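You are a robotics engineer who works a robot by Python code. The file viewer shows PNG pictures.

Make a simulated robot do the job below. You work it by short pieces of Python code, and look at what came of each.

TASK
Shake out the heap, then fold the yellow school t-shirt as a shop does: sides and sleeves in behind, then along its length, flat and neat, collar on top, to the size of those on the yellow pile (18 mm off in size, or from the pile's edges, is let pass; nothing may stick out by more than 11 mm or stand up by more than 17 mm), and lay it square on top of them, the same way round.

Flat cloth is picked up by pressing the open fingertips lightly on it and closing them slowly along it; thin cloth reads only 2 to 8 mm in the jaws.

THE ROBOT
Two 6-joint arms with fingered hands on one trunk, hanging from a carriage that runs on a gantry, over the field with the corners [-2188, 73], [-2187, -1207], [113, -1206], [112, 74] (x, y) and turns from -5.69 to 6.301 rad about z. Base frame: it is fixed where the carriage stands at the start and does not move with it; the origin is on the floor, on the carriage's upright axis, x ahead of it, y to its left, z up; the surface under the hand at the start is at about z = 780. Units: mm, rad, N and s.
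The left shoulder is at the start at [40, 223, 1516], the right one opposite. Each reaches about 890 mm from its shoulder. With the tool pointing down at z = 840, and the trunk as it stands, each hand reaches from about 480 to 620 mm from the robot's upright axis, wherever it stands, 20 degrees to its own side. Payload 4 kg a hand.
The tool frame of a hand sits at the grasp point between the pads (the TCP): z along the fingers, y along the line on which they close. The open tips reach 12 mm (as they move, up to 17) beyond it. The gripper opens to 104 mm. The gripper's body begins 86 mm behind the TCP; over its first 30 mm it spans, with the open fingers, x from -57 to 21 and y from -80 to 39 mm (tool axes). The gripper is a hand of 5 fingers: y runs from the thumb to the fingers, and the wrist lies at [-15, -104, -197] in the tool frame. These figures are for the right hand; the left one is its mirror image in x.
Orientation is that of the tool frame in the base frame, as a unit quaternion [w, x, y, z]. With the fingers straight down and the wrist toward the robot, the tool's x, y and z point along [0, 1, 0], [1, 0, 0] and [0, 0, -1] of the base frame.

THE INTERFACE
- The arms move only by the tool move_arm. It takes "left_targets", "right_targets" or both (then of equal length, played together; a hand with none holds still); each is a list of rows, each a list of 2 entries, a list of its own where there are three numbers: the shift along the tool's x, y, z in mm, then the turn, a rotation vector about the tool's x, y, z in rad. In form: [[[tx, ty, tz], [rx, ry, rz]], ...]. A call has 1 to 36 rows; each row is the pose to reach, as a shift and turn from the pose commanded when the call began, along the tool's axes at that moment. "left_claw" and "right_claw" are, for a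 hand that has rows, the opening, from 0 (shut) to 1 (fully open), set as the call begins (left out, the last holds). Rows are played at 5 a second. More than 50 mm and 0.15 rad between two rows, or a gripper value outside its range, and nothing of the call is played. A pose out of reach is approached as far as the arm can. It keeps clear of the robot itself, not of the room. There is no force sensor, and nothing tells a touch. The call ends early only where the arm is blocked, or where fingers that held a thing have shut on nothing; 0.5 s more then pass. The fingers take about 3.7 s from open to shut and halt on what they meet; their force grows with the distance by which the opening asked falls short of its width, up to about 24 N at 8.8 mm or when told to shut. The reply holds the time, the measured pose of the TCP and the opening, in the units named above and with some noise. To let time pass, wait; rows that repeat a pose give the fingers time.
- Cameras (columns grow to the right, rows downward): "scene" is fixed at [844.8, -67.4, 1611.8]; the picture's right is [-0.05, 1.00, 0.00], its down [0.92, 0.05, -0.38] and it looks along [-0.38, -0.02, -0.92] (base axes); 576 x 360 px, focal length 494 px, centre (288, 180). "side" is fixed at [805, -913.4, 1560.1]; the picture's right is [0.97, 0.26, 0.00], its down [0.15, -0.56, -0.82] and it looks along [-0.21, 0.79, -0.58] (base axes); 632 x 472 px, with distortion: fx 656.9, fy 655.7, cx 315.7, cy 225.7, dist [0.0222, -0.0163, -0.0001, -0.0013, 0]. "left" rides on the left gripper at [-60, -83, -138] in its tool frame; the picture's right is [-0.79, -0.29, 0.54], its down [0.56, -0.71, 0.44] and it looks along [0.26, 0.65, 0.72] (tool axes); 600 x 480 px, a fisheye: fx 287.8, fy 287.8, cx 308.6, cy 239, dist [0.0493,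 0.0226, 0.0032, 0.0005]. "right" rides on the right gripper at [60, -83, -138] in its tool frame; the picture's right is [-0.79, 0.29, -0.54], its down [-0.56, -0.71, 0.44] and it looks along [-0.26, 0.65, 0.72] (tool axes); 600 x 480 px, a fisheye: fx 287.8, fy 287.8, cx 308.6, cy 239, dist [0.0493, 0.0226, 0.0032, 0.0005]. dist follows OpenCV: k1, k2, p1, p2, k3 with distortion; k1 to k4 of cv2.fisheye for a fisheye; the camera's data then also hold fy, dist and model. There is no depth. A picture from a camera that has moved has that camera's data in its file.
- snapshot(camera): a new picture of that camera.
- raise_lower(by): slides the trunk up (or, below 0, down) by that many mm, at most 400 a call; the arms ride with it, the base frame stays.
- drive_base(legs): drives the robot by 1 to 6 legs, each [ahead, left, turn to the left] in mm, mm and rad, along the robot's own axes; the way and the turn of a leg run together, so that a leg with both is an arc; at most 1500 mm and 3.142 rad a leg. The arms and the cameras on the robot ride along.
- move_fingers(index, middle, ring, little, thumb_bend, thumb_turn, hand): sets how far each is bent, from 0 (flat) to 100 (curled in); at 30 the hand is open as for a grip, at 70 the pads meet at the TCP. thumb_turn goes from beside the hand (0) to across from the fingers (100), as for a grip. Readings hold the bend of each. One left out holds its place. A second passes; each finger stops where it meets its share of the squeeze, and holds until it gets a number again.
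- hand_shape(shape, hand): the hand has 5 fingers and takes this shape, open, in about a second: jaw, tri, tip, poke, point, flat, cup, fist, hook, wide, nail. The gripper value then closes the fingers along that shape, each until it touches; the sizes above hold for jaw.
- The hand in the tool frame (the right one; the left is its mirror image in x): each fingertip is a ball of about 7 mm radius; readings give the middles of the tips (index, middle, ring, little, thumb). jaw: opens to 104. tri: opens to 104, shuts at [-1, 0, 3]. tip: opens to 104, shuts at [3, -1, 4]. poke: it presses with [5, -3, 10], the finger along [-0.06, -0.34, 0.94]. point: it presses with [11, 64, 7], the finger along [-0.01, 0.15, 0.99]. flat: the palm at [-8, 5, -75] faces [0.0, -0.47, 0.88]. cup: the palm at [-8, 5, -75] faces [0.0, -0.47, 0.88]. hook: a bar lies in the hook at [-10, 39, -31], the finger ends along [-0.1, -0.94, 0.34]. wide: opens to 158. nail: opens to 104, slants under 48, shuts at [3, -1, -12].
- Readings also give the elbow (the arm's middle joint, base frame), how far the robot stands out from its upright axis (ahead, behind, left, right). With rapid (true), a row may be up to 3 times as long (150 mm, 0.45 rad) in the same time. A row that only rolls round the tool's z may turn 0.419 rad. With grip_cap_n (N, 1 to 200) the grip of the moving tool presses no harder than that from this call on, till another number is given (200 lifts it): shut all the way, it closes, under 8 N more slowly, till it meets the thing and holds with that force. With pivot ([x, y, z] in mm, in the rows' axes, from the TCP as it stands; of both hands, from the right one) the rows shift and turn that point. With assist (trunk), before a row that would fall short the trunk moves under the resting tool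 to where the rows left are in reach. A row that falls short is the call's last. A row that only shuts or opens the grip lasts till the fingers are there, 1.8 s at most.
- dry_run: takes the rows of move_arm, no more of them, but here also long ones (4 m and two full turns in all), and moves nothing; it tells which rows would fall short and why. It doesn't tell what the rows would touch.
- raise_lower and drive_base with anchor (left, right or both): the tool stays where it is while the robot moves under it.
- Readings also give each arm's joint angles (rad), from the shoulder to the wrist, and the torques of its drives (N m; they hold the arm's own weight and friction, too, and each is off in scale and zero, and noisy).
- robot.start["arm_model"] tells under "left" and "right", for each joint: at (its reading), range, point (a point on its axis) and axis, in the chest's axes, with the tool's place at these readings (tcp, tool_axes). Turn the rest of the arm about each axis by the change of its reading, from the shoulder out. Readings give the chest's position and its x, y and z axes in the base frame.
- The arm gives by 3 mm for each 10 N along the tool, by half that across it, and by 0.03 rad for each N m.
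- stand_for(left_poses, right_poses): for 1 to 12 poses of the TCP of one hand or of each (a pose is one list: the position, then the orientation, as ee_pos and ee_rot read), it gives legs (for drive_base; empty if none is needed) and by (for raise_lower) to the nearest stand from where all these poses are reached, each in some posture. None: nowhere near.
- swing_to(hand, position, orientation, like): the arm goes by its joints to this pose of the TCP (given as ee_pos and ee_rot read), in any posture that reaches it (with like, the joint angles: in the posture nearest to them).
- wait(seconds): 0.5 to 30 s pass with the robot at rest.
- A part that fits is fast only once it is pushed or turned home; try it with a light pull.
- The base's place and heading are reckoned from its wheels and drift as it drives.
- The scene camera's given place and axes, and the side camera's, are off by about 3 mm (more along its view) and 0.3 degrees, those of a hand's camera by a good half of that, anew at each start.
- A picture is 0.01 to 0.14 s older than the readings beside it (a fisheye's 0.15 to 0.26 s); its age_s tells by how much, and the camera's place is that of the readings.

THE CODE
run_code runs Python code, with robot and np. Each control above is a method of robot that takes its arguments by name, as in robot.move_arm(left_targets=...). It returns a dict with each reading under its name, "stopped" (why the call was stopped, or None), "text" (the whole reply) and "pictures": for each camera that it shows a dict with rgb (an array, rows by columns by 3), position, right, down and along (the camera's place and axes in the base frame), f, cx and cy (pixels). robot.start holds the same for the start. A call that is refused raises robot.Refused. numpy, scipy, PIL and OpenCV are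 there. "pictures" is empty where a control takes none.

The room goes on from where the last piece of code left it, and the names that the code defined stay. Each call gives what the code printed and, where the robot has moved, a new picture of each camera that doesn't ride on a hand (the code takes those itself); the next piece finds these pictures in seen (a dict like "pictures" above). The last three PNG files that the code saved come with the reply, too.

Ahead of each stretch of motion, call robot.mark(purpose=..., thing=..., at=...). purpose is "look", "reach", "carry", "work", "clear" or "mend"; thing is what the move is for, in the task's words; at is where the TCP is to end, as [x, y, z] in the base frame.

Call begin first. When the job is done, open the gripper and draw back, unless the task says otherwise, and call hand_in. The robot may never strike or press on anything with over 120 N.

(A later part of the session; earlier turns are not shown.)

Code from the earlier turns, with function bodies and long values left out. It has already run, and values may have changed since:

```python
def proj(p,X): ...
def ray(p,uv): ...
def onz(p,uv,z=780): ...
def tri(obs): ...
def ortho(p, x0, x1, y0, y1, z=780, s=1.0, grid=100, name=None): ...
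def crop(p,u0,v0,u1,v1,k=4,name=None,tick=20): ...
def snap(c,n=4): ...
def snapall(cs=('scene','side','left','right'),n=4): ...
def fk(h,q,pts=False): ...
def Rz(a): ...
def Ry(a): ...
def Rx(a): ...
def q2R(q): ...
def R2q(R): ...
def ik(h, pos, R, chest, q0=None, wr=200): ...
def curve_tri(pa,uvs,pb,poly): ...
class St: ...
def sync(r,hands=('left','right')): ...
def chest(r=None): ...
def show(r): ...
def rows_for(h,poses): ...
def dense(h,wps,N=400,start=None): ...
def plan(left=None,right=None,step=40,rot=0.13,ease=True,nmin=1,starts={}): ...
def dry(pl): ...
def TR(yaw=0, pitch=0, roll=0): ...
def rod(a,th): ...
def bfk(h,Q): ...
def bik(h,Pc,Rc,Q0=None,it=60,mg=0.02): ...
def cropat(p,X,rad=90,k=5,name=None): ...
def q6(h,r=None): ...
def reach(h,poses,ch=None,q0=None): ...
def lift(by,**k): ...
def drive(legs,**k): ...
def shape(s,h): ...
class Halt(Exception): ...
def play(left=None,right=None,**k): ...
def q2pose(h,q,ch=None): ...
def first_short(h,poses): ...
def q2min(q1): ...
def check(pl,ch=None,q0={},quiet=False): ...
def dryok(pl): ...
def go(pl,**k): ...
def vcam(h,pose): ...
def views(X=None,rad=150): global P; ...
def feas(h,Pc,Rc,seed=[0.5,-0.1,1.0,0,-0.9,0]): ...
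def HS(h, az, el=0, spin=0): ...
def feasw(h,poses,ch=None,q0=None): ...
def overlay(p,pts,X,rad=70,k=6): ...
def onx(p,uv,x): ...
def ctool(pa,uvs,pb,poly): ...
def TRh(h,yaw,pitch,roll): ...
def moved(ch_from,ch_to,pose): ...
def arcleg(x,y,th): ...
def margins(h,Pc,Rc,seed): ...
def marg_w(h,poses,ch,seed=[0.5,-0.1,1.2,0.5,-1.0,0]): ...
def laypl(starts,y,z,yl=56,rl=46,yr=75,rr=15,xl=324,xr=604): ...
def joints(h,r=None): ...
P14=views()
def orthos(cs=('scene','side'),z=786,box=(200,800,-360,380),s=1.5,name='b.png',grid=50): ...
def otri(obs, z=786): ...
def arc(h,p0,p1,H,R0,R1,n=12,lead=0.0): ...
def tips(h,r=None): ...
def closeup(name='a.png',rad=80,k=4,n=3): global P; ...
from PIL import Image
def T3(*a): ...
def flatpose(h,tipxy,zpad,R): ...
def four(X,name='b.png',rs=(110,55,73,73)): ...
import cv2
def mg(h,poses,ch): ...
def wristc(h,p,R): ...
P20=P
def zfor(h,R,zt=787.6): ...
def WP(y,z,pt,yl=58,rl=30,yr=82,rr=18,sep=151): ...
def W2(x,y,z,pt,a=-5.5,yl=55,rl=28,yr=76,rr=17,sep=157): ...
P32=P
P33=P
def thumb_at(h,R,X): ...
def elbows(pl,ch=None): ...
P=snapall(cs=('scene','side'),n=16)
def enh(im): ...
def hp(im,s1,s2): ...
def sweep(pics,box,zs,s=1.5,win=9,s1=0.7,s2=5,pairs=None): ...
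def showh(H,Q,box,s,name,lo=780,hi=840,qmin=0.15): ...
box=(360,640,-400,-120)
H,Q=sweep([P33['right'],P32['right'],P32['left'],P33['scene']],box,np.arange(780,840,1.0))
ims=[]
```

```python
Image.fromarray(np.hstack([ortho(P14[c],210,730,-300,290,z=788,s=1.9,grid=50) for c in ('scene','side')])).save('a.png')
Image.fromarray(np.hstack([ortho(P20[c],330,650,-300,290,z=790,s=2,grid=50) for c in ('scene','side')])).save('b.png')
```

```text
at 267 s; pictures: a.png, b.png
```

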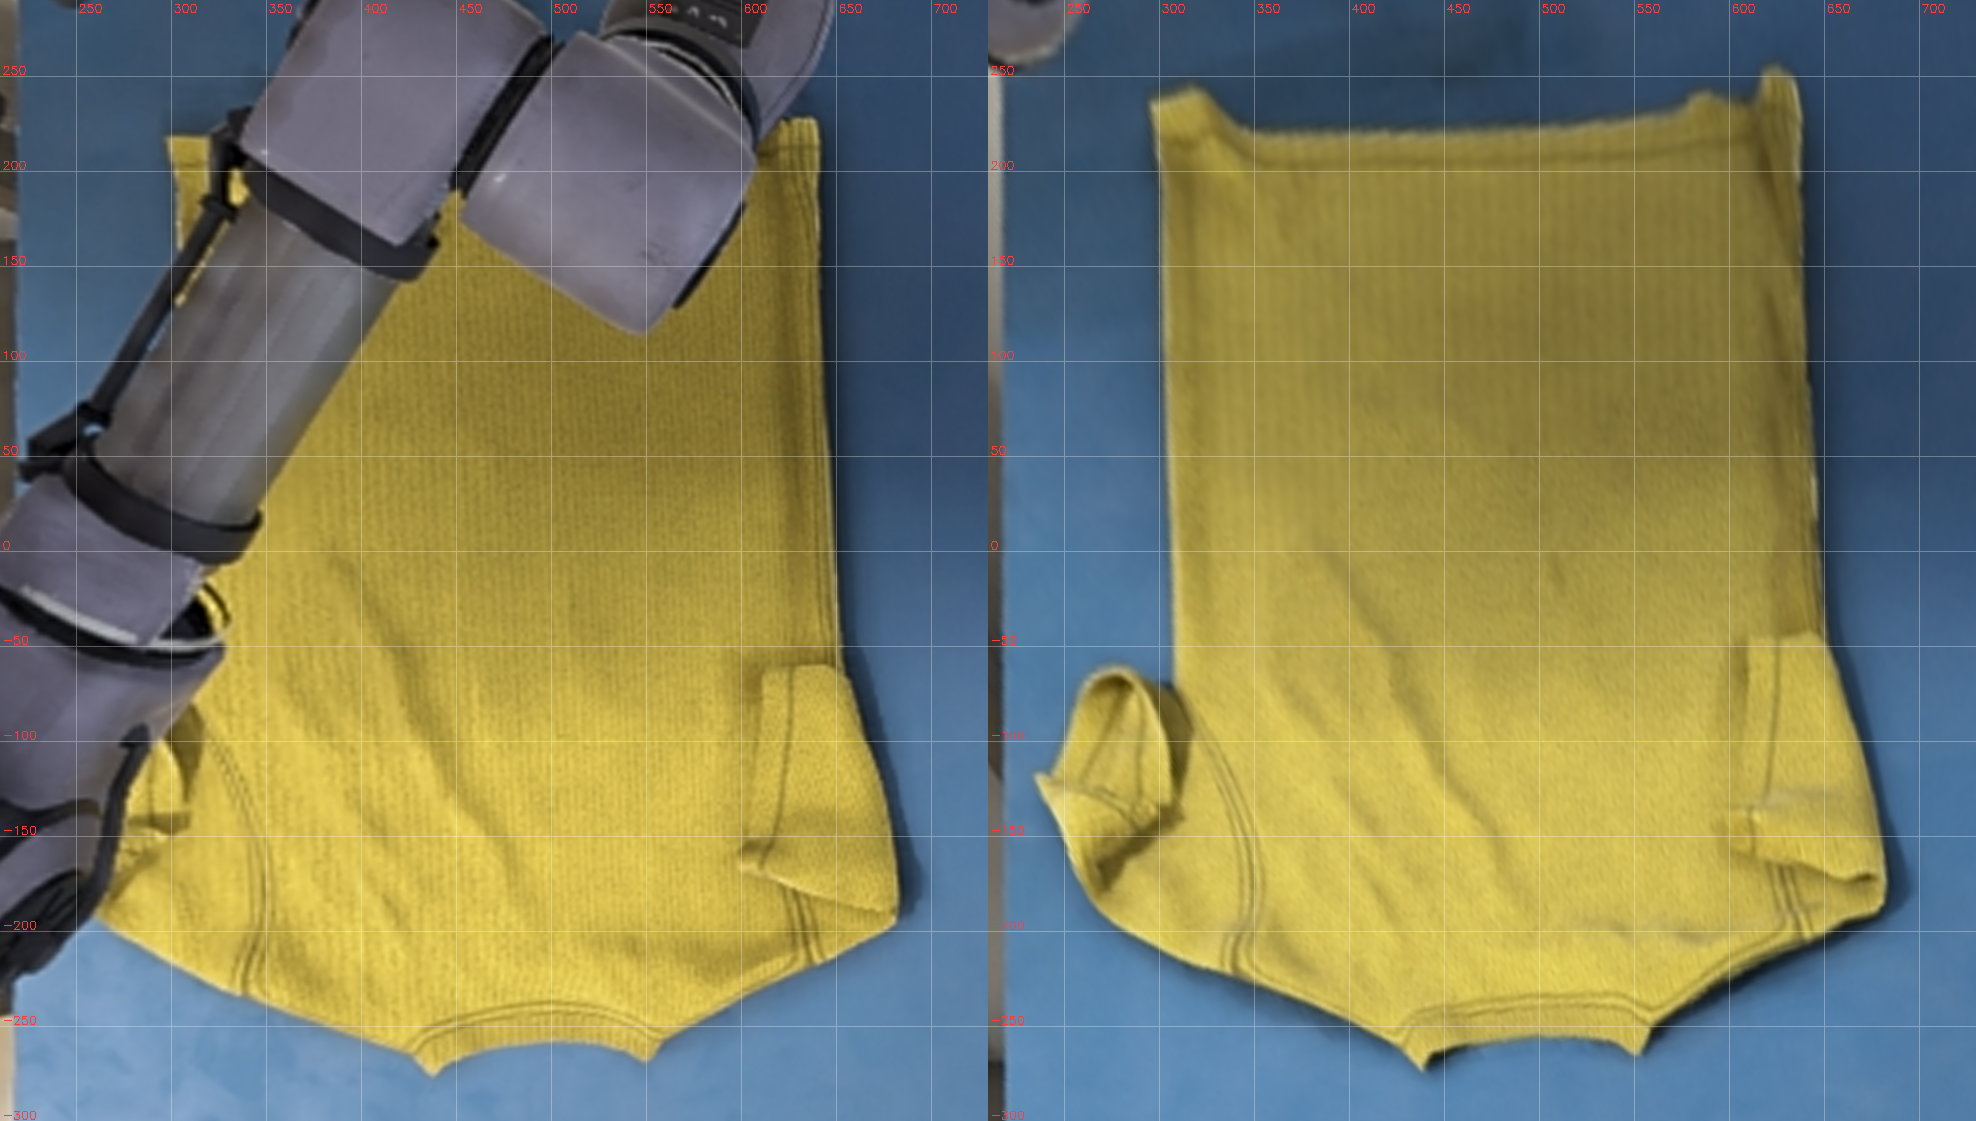

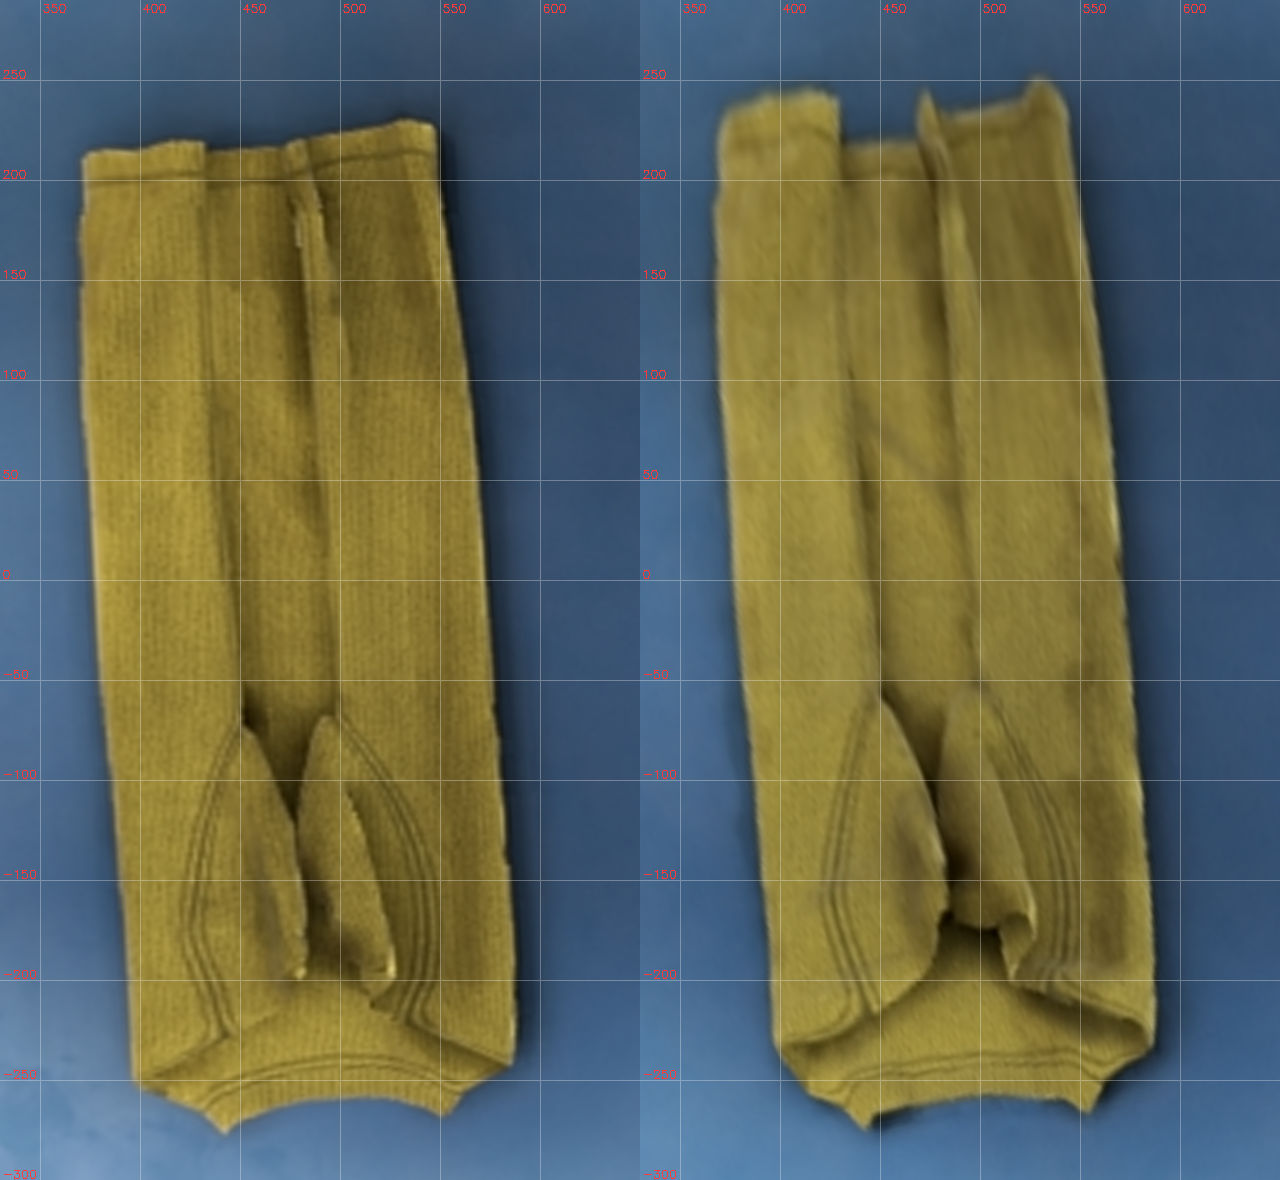

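```python
ch=chest(); print(ch)
for yw in (10,20,30,40):
    print('L',yw,[ (rl,mg('left',[((403,70,812),TRh('left',yw,0,rl)),((435,74,825),TRh('left',yw,-5,rl)),((466,76,803),TRh('left',yw,-10,rl))],ch).round(2).tolist()) for rl in (0,10,20,30)])
for yw in (72,80,88,96):
    print('R',yw,[ (rl,mg('right',[((622,42,806),TRh('right',yw,35,rl)),((580,60,835),TRh('right',yw,25,rl)),((540,80,808),TRh('right',yw,18,rl))],ch).round(2).tolist()) for rl in (-10,0,10)])
```

```text
(108.1, -544.9, 1105.2, 0.8526906375406443)
L 10 [(0, [0.37, 0.38, 0.51]), (10, [0.34, 0.36, 0.32]), (20, [0.34, 0.36, -1.0]), (30, [0.34, 0.3, -1.0])]
L 20 [(0, [0.41, 0.41, 0.53]), (10, [0.38, 0.39, 0.47]), (20, [0.38, 0.38, 0.32]), (30, [0.39, 0.4, -0.1])]
L 30 [(0, [0.45, 0.44, 0.54]), (10, [0.42, 0.41, 0.52]), (20, [0.42, 0.41, 0.52]), (30, [0.45, 0.43, 0.44])]
L 40 [(0, [0.44, 0.46, 0.53]), (10, [0.45, 0.44, 0.53]), (20, [0.46, 0.44, 0.53]), (30, [0.5, 0.47, 0.54])]
R 72 [(-10, [-1.0, -1.0, -1.0]), (0, [0.0, -1.0, -1.0]), (10, [0.27, 0.04, -1.0])]
R 80 [(-10, [-0.05, -1.0, -1.0]), (0, [0.22, -1.0, -1.0]), (10, [0.52, 0.22, -1.0])]
R 88 [(-10, [0.17, -1.0, -1.0]), (0, [0.46, 0.16, -1.0]), (10, [0.36, 0.38, -0.01])]
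R 96 [(-10, [0.41, 0.1, -1.0]), (0, [0.41, 0.31, 0.08]), (10, [-1.0, -0.03, -1.0])]
at 267 s; pictures: none, as the robot has not moved
```

```python
robot.mark(purpose='reach',thing='hem corners of the side flaps',at=[620,40,805])
c=(108.2,-512,1105.2,0.853)
for yw in (84,90,96):
    print('R',yw,[ (rl,mg('right',[((622,42,806),TRh('right',yw,35,rl)),((580,60,835),TRh('right',yw,25,rl)),((540,82,808),TRh('right',yw,15,rl)),((525,92,812),TRh('right',yw,25,rl))],c).round(2).tolist()) for rl in (-5,0,5,10)])
drive([arcleg(*c[:2],c[3])])
```

```text
R 84 [(-5, [0.12, -1.0, -1.0, -1.0]), (0, [0.27, -0.01, -1.0, -1.0]), (5, [0.43, 0.13, -1.0, -1.0]), (10, [0.59, 0.27, 0.07, -1.0])]
R 90 [(-5, [0.31, 0.0, -1.0, -1.0]), (0, [0.46, 0.15, -1.0, -1.0]), (5, [0.62, 0.29, 0.06, -1.0]), (10, [0.6, 0.44, 0.17, 0.1])]
R 96 [(-5, [0.5, 0.16, -1.0, -1.0]), (0, [0.65, 0.31, 0.06, -1.0]), (5, [0.58, 0.45, 0.16, 0.12]), (10, [0.44, 0.52, 0.21, 0.23])]
t 268.5 stopped None chest [ 108.7   -512.3   1105.2      0.853]
  left [394.8 100.8 889.1] err [0. 0. 0.] rot err 0.000 w 31.5 q [ 0.61 -0.02  0.    1.79  0.26 -1.5   0.36] elb [119.0, -172.0, 841.0]
  right [608.1  80.6 889. ] err [0. 0. 0.] rot err 0.000 w 31.9 q [ 1.14 -0.28  0.    0.75  0.34 -1.06 -0.25] elb [436.0, -329.0, 995.0]
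at 269 s; pictures: scene, side
```

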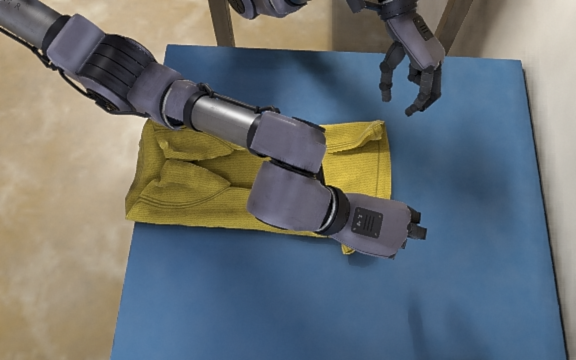

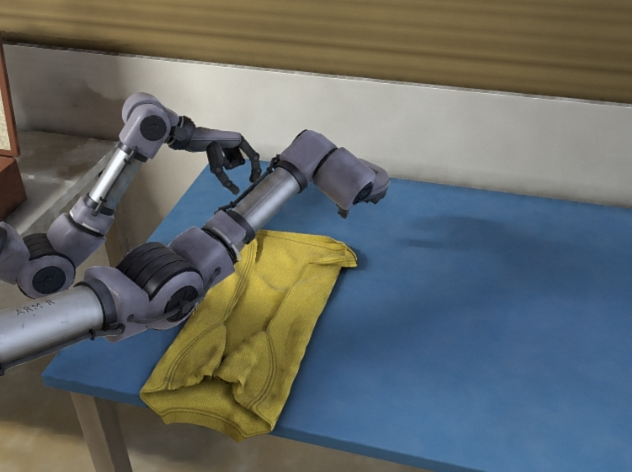

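```python
RL=TRh('left',22,0,14); RR=TRh('right',86,30,8)
pR=thumb_at('right',RR,[622,23,790]); pL=np.array([403,69,811.])
pl=plan(left=[((399,80,860),TRh('left',32,3,18)),(pL+[0,1,25],TRh('left',23,0,14)),(pL,RL)],right=[(pR+[0,-20,35],TRh('right',84,27,10)),(pR+[0,-26,2],RR),(pR,RR)],step=22)
check(pl); elbows(pl)
go(pl)
print(tips('left'),tips('right'))
P=snapall(n=4)
four([403,75,810],'b.png',rs=(70,80,40,36))
four([620,30,800],'c.png',rs=(80,55,36,36))
```

```text
left n 9 maxerr 0.0  body 0.28@0 lim 0.29 |q5| 1.51 dq 0.10 elb y<-151 z>842 wr y<88 z>999 end [ 0.7  -0.04  1.51  0.42 -1.67 -0.21]
right n 9 maxerr 0.0  body 0.13@0 lim 0.13 |q5| 0.95 dq 0.13 elb y<-336 z>880 wr y<-92 z>919 end [ 0.84 -0.18  1.01  0.66 -0.95 -0.69]
left elbow [[119, -171, 842], [120, -166, 846], [123, -162, 850], [127, -156, 857], [133, -151, 864], [138, -154, 866], [143, -156, 868], [139, -160, 863], [138, -161, 861]]
right elbow [[435, -336, 980], [434, -348, 953], [433, -361, 930], [433, -375, 911], [433, -385, 898], [431, -393, 887], [429, -399, 880], [433, -389, 893], [436, -383, 902]]
left n 9 maxerr 0.0  body 0.28@0 lim 0.29 |q5| 1.51 dq 0.10 elb y<-151 z>842 wr y<88 z>999 end [ 0.7  -0.04  1.51  0.42 -1.67 -0.21]
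right n 9 maxerr 0.0  body 0.13@0 lim 0.13 |q5| 0.95 dq 0.13 elb y<-336 z>880 wr y<-92 z>919 end [ 0.84 -0.18  1.01  0.66 -0.95 -0.69]
t 270.8 stopped None chest [ 108.7   -511.6   1105.2      0.853]
  left [402.6  69.8 811.4] err [-0.4  0.8  0.4] rot err 0.003 w 31.5 q [ 0.7  -0.04  0.    1.52  0.42 -1.67 -0.21] elb [138.0, -160.0, 861.0]
  right [623.2  42.5 803.9] err [-0.1  0.6 -0.2] rot err 0.004 w 31.9 q [ 0.84 -0.18  0.    1.01  0.65 -0.95 -0.69] elb [435.0, -382.0, 902.0]
[[426.1  70.5 809.8]
 [420.   85.3 805.1]
 [380.9  59.8 808.4]] [[615.8  64.3 812.4]
 [633.5  65.1 810.2]
 [621.9  23.5 789.8]]
at 271 s; pictures: scene, side, b.png, c.png
```

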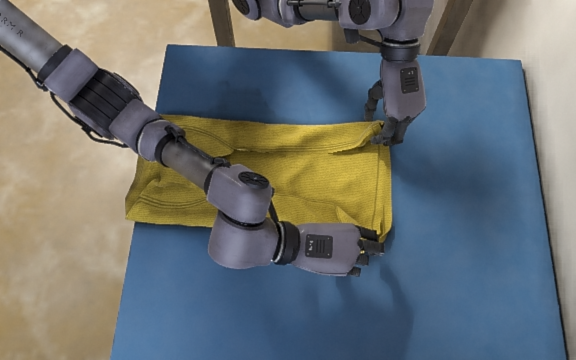

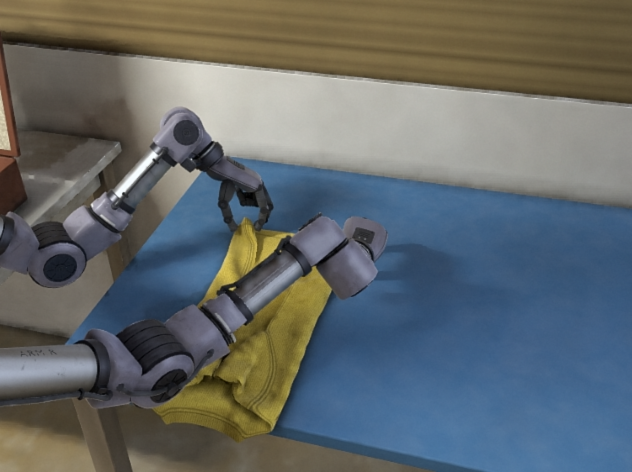

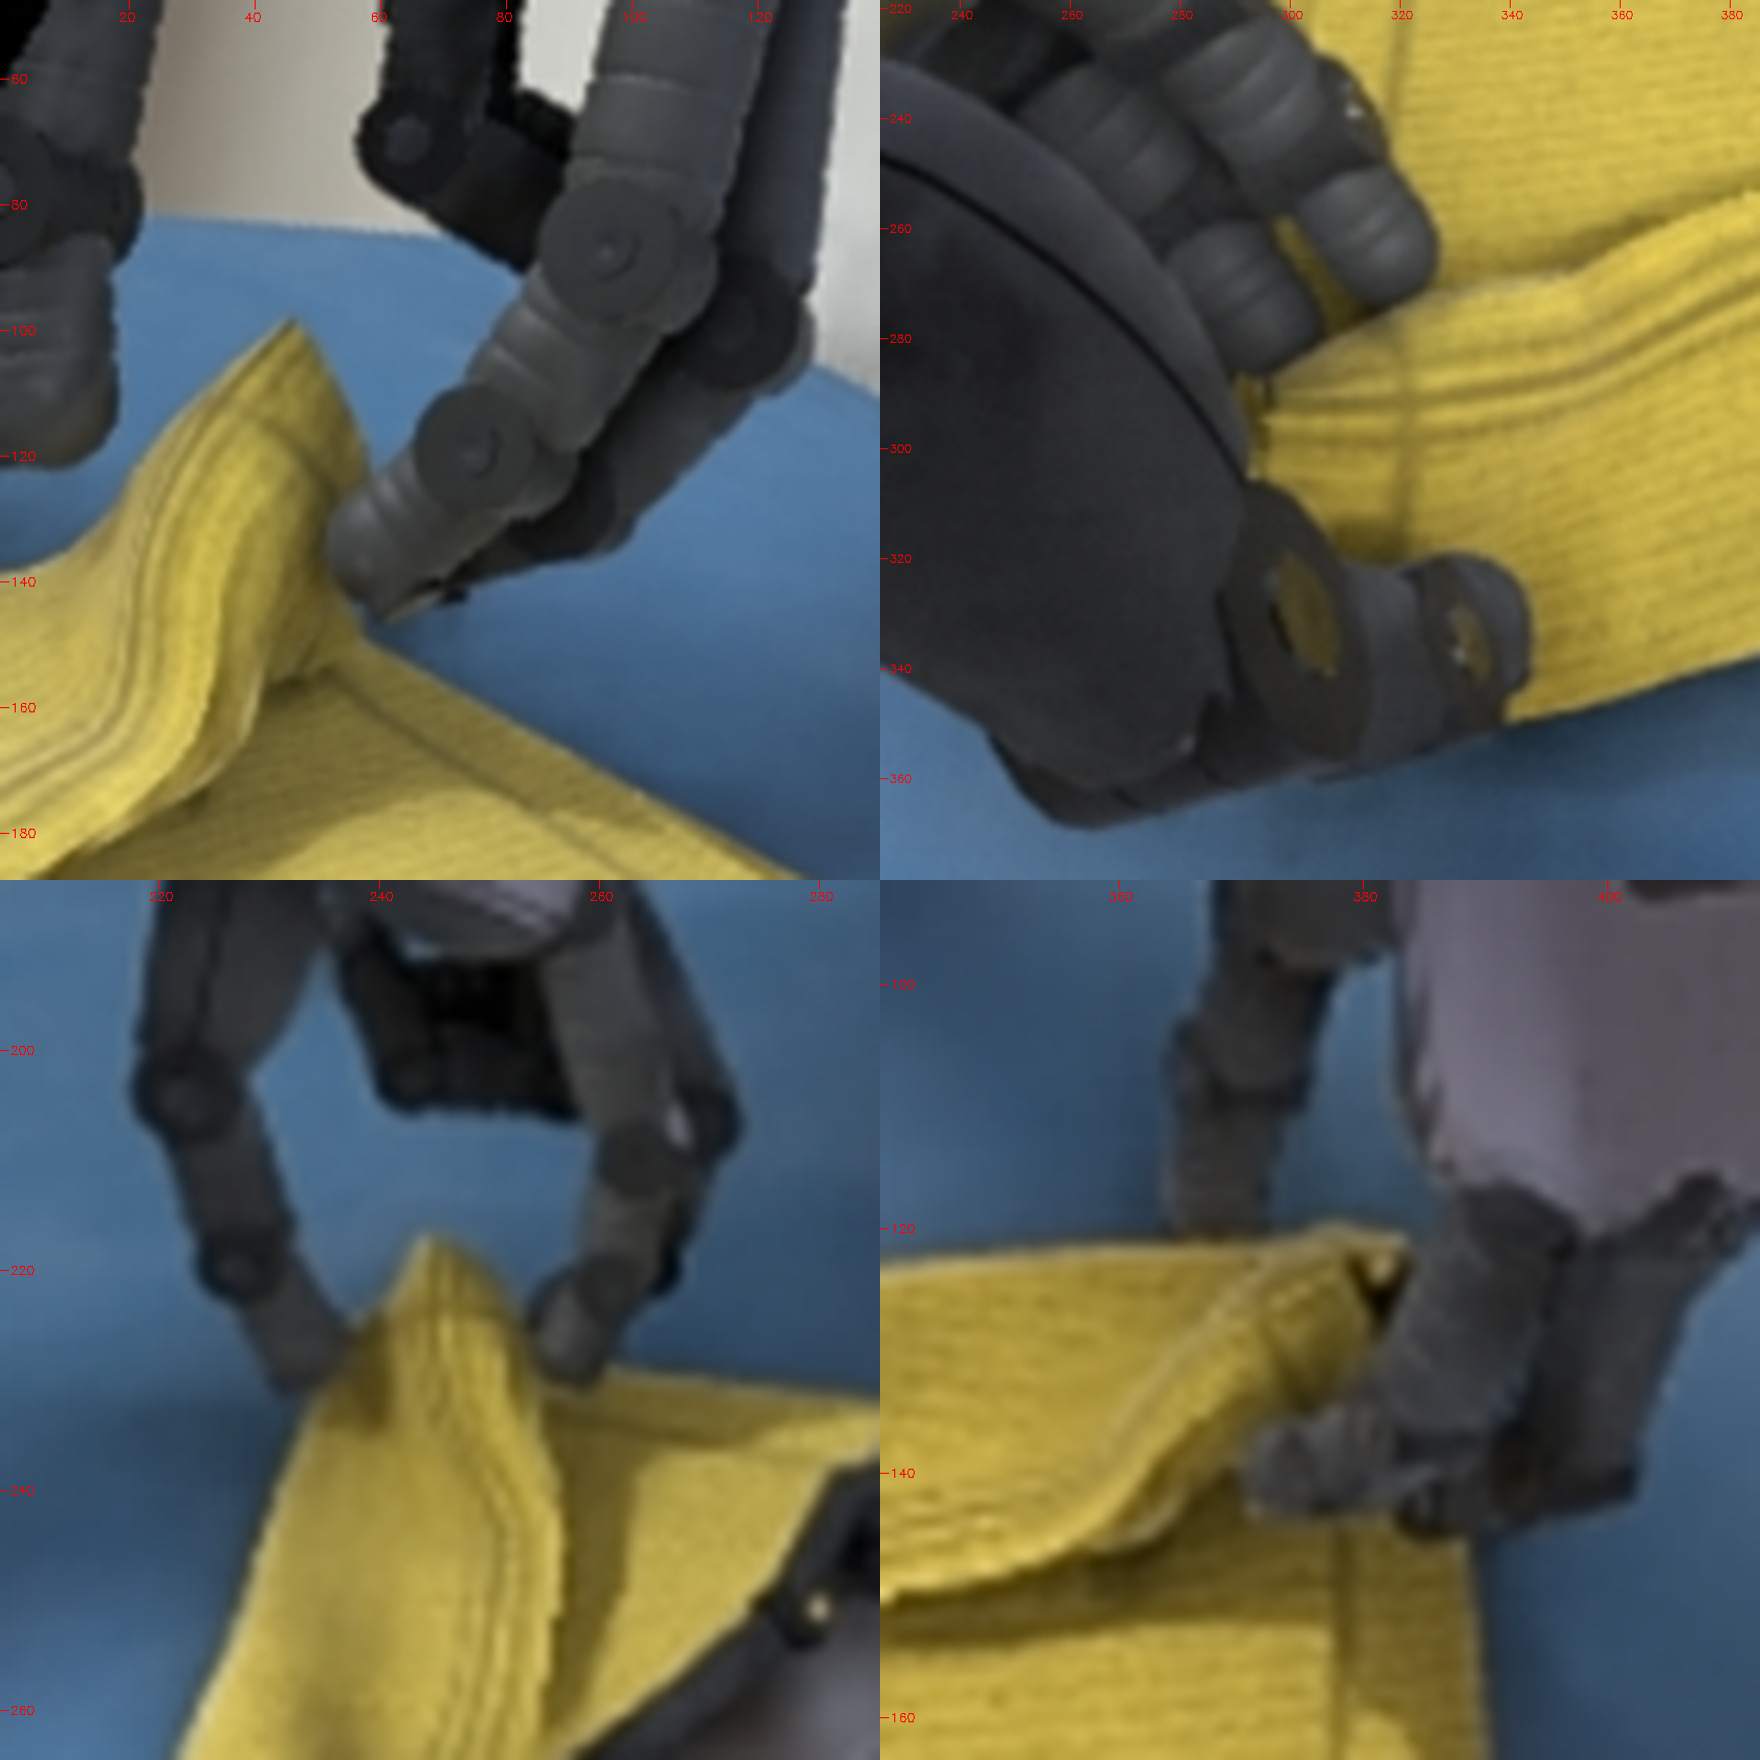

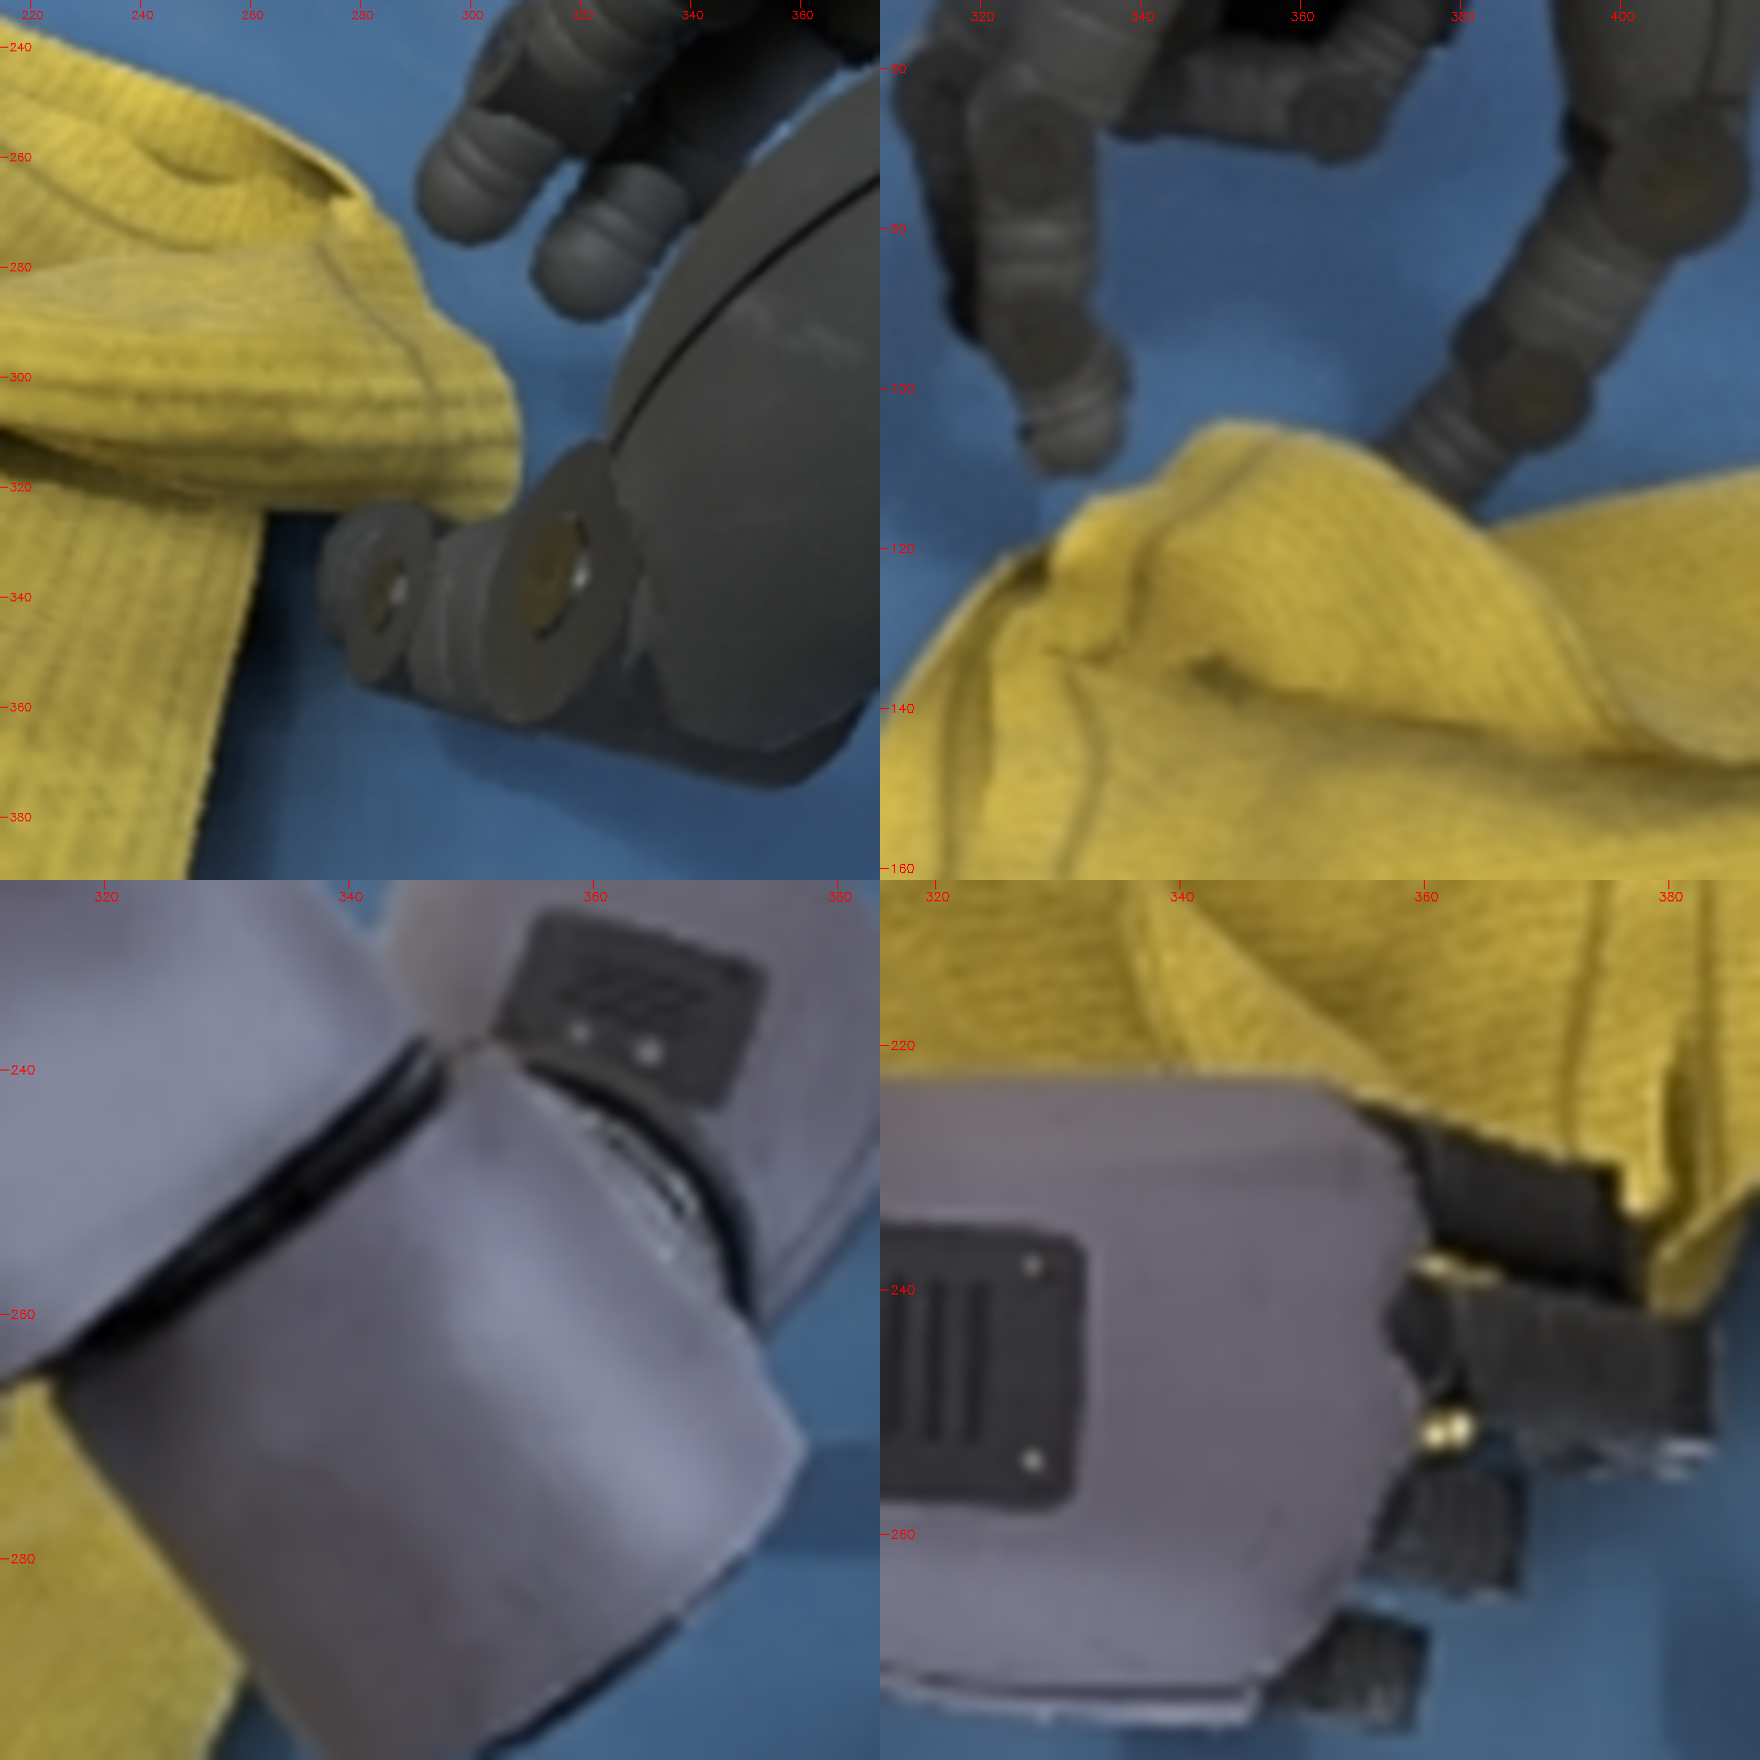

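```python
cl={'left':[(pL+[0,1.0*min(i,4)/4,1.5*min(i,4)/4],RL) for i in range(7)],'right':[(pR+(-RR[:,1]*5+[-2,0,2])*min(1,(i+1)/5),RR) for i in range(7)]}
play(**cl,lc=0,rc=0,grip_cap_n=8)
robot.mark(purpose='work',thing='fold the far side flap in at the hem',at=[543,80,808])
pl=plan(right=[((606,46,830),TRh('right',90,27,8)),((575,62,834),TRh('right',93,22,9)),((545,78,812),TRh('right',96,16,9))],step=22)
go(pl)
P=views()
orthos(z=790,box=(330,670,-150,150),s=2.8,name='b.png',grid=50)
four([560,70,800],'c.png',rs=(110,80,45,45))
```

```text
t 274.3 stopped None chest [ 108.7   -511.4   1105.2      0.853]
  left [402.8  71.2 812.6] err [-0.2  1.2  0.1] rot err 0.004 w 0.0 q [ 0.7  -0.04  0.    1.52  0.42 -1.67 -0.21] elb [138.0, -158.9, 862.0]
  right [620.9  38.7 804.2] err [-0.1  1.1  0.6] rot err 0.003 w 0.0 q [ 0.82 -0.18  0.    1.05  0.64 -0.96 -0.68] elb [432.0, -385.0, 897.0]
right n 6 maxerr 0.0  body 0.09@5 lim 0.09 |q5| 1.00 dq 0.12 elb y<-331 z>902 wr y<-70 z>932 end [ 1.07 -0.31  0.67  0.51 -1.08 -0.65]
t 275.9 stopped None chest [ 108.7   -511.4   1105.2      0.853]
  left [402.9  71.  812.5] err [-0.1  1.   0. ] rot err 0.004 w 0.0 q [ 0.7  -0.04  0.    1.52  0.42 -1.67 -0.21] elb [138.0, -158.9, 862.0]
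  right [544.7  78.9 812.3] err [-0.3  0.9  0.3] rot err 0.004 w 0.0 q [ 1.09 -0.31  0.    0.65  0.52 -1.07 -0.66] elb [424.0, -330.0, 979.0]
at 276 s; pictures: scene, side, a.png, b.png, c.png
```

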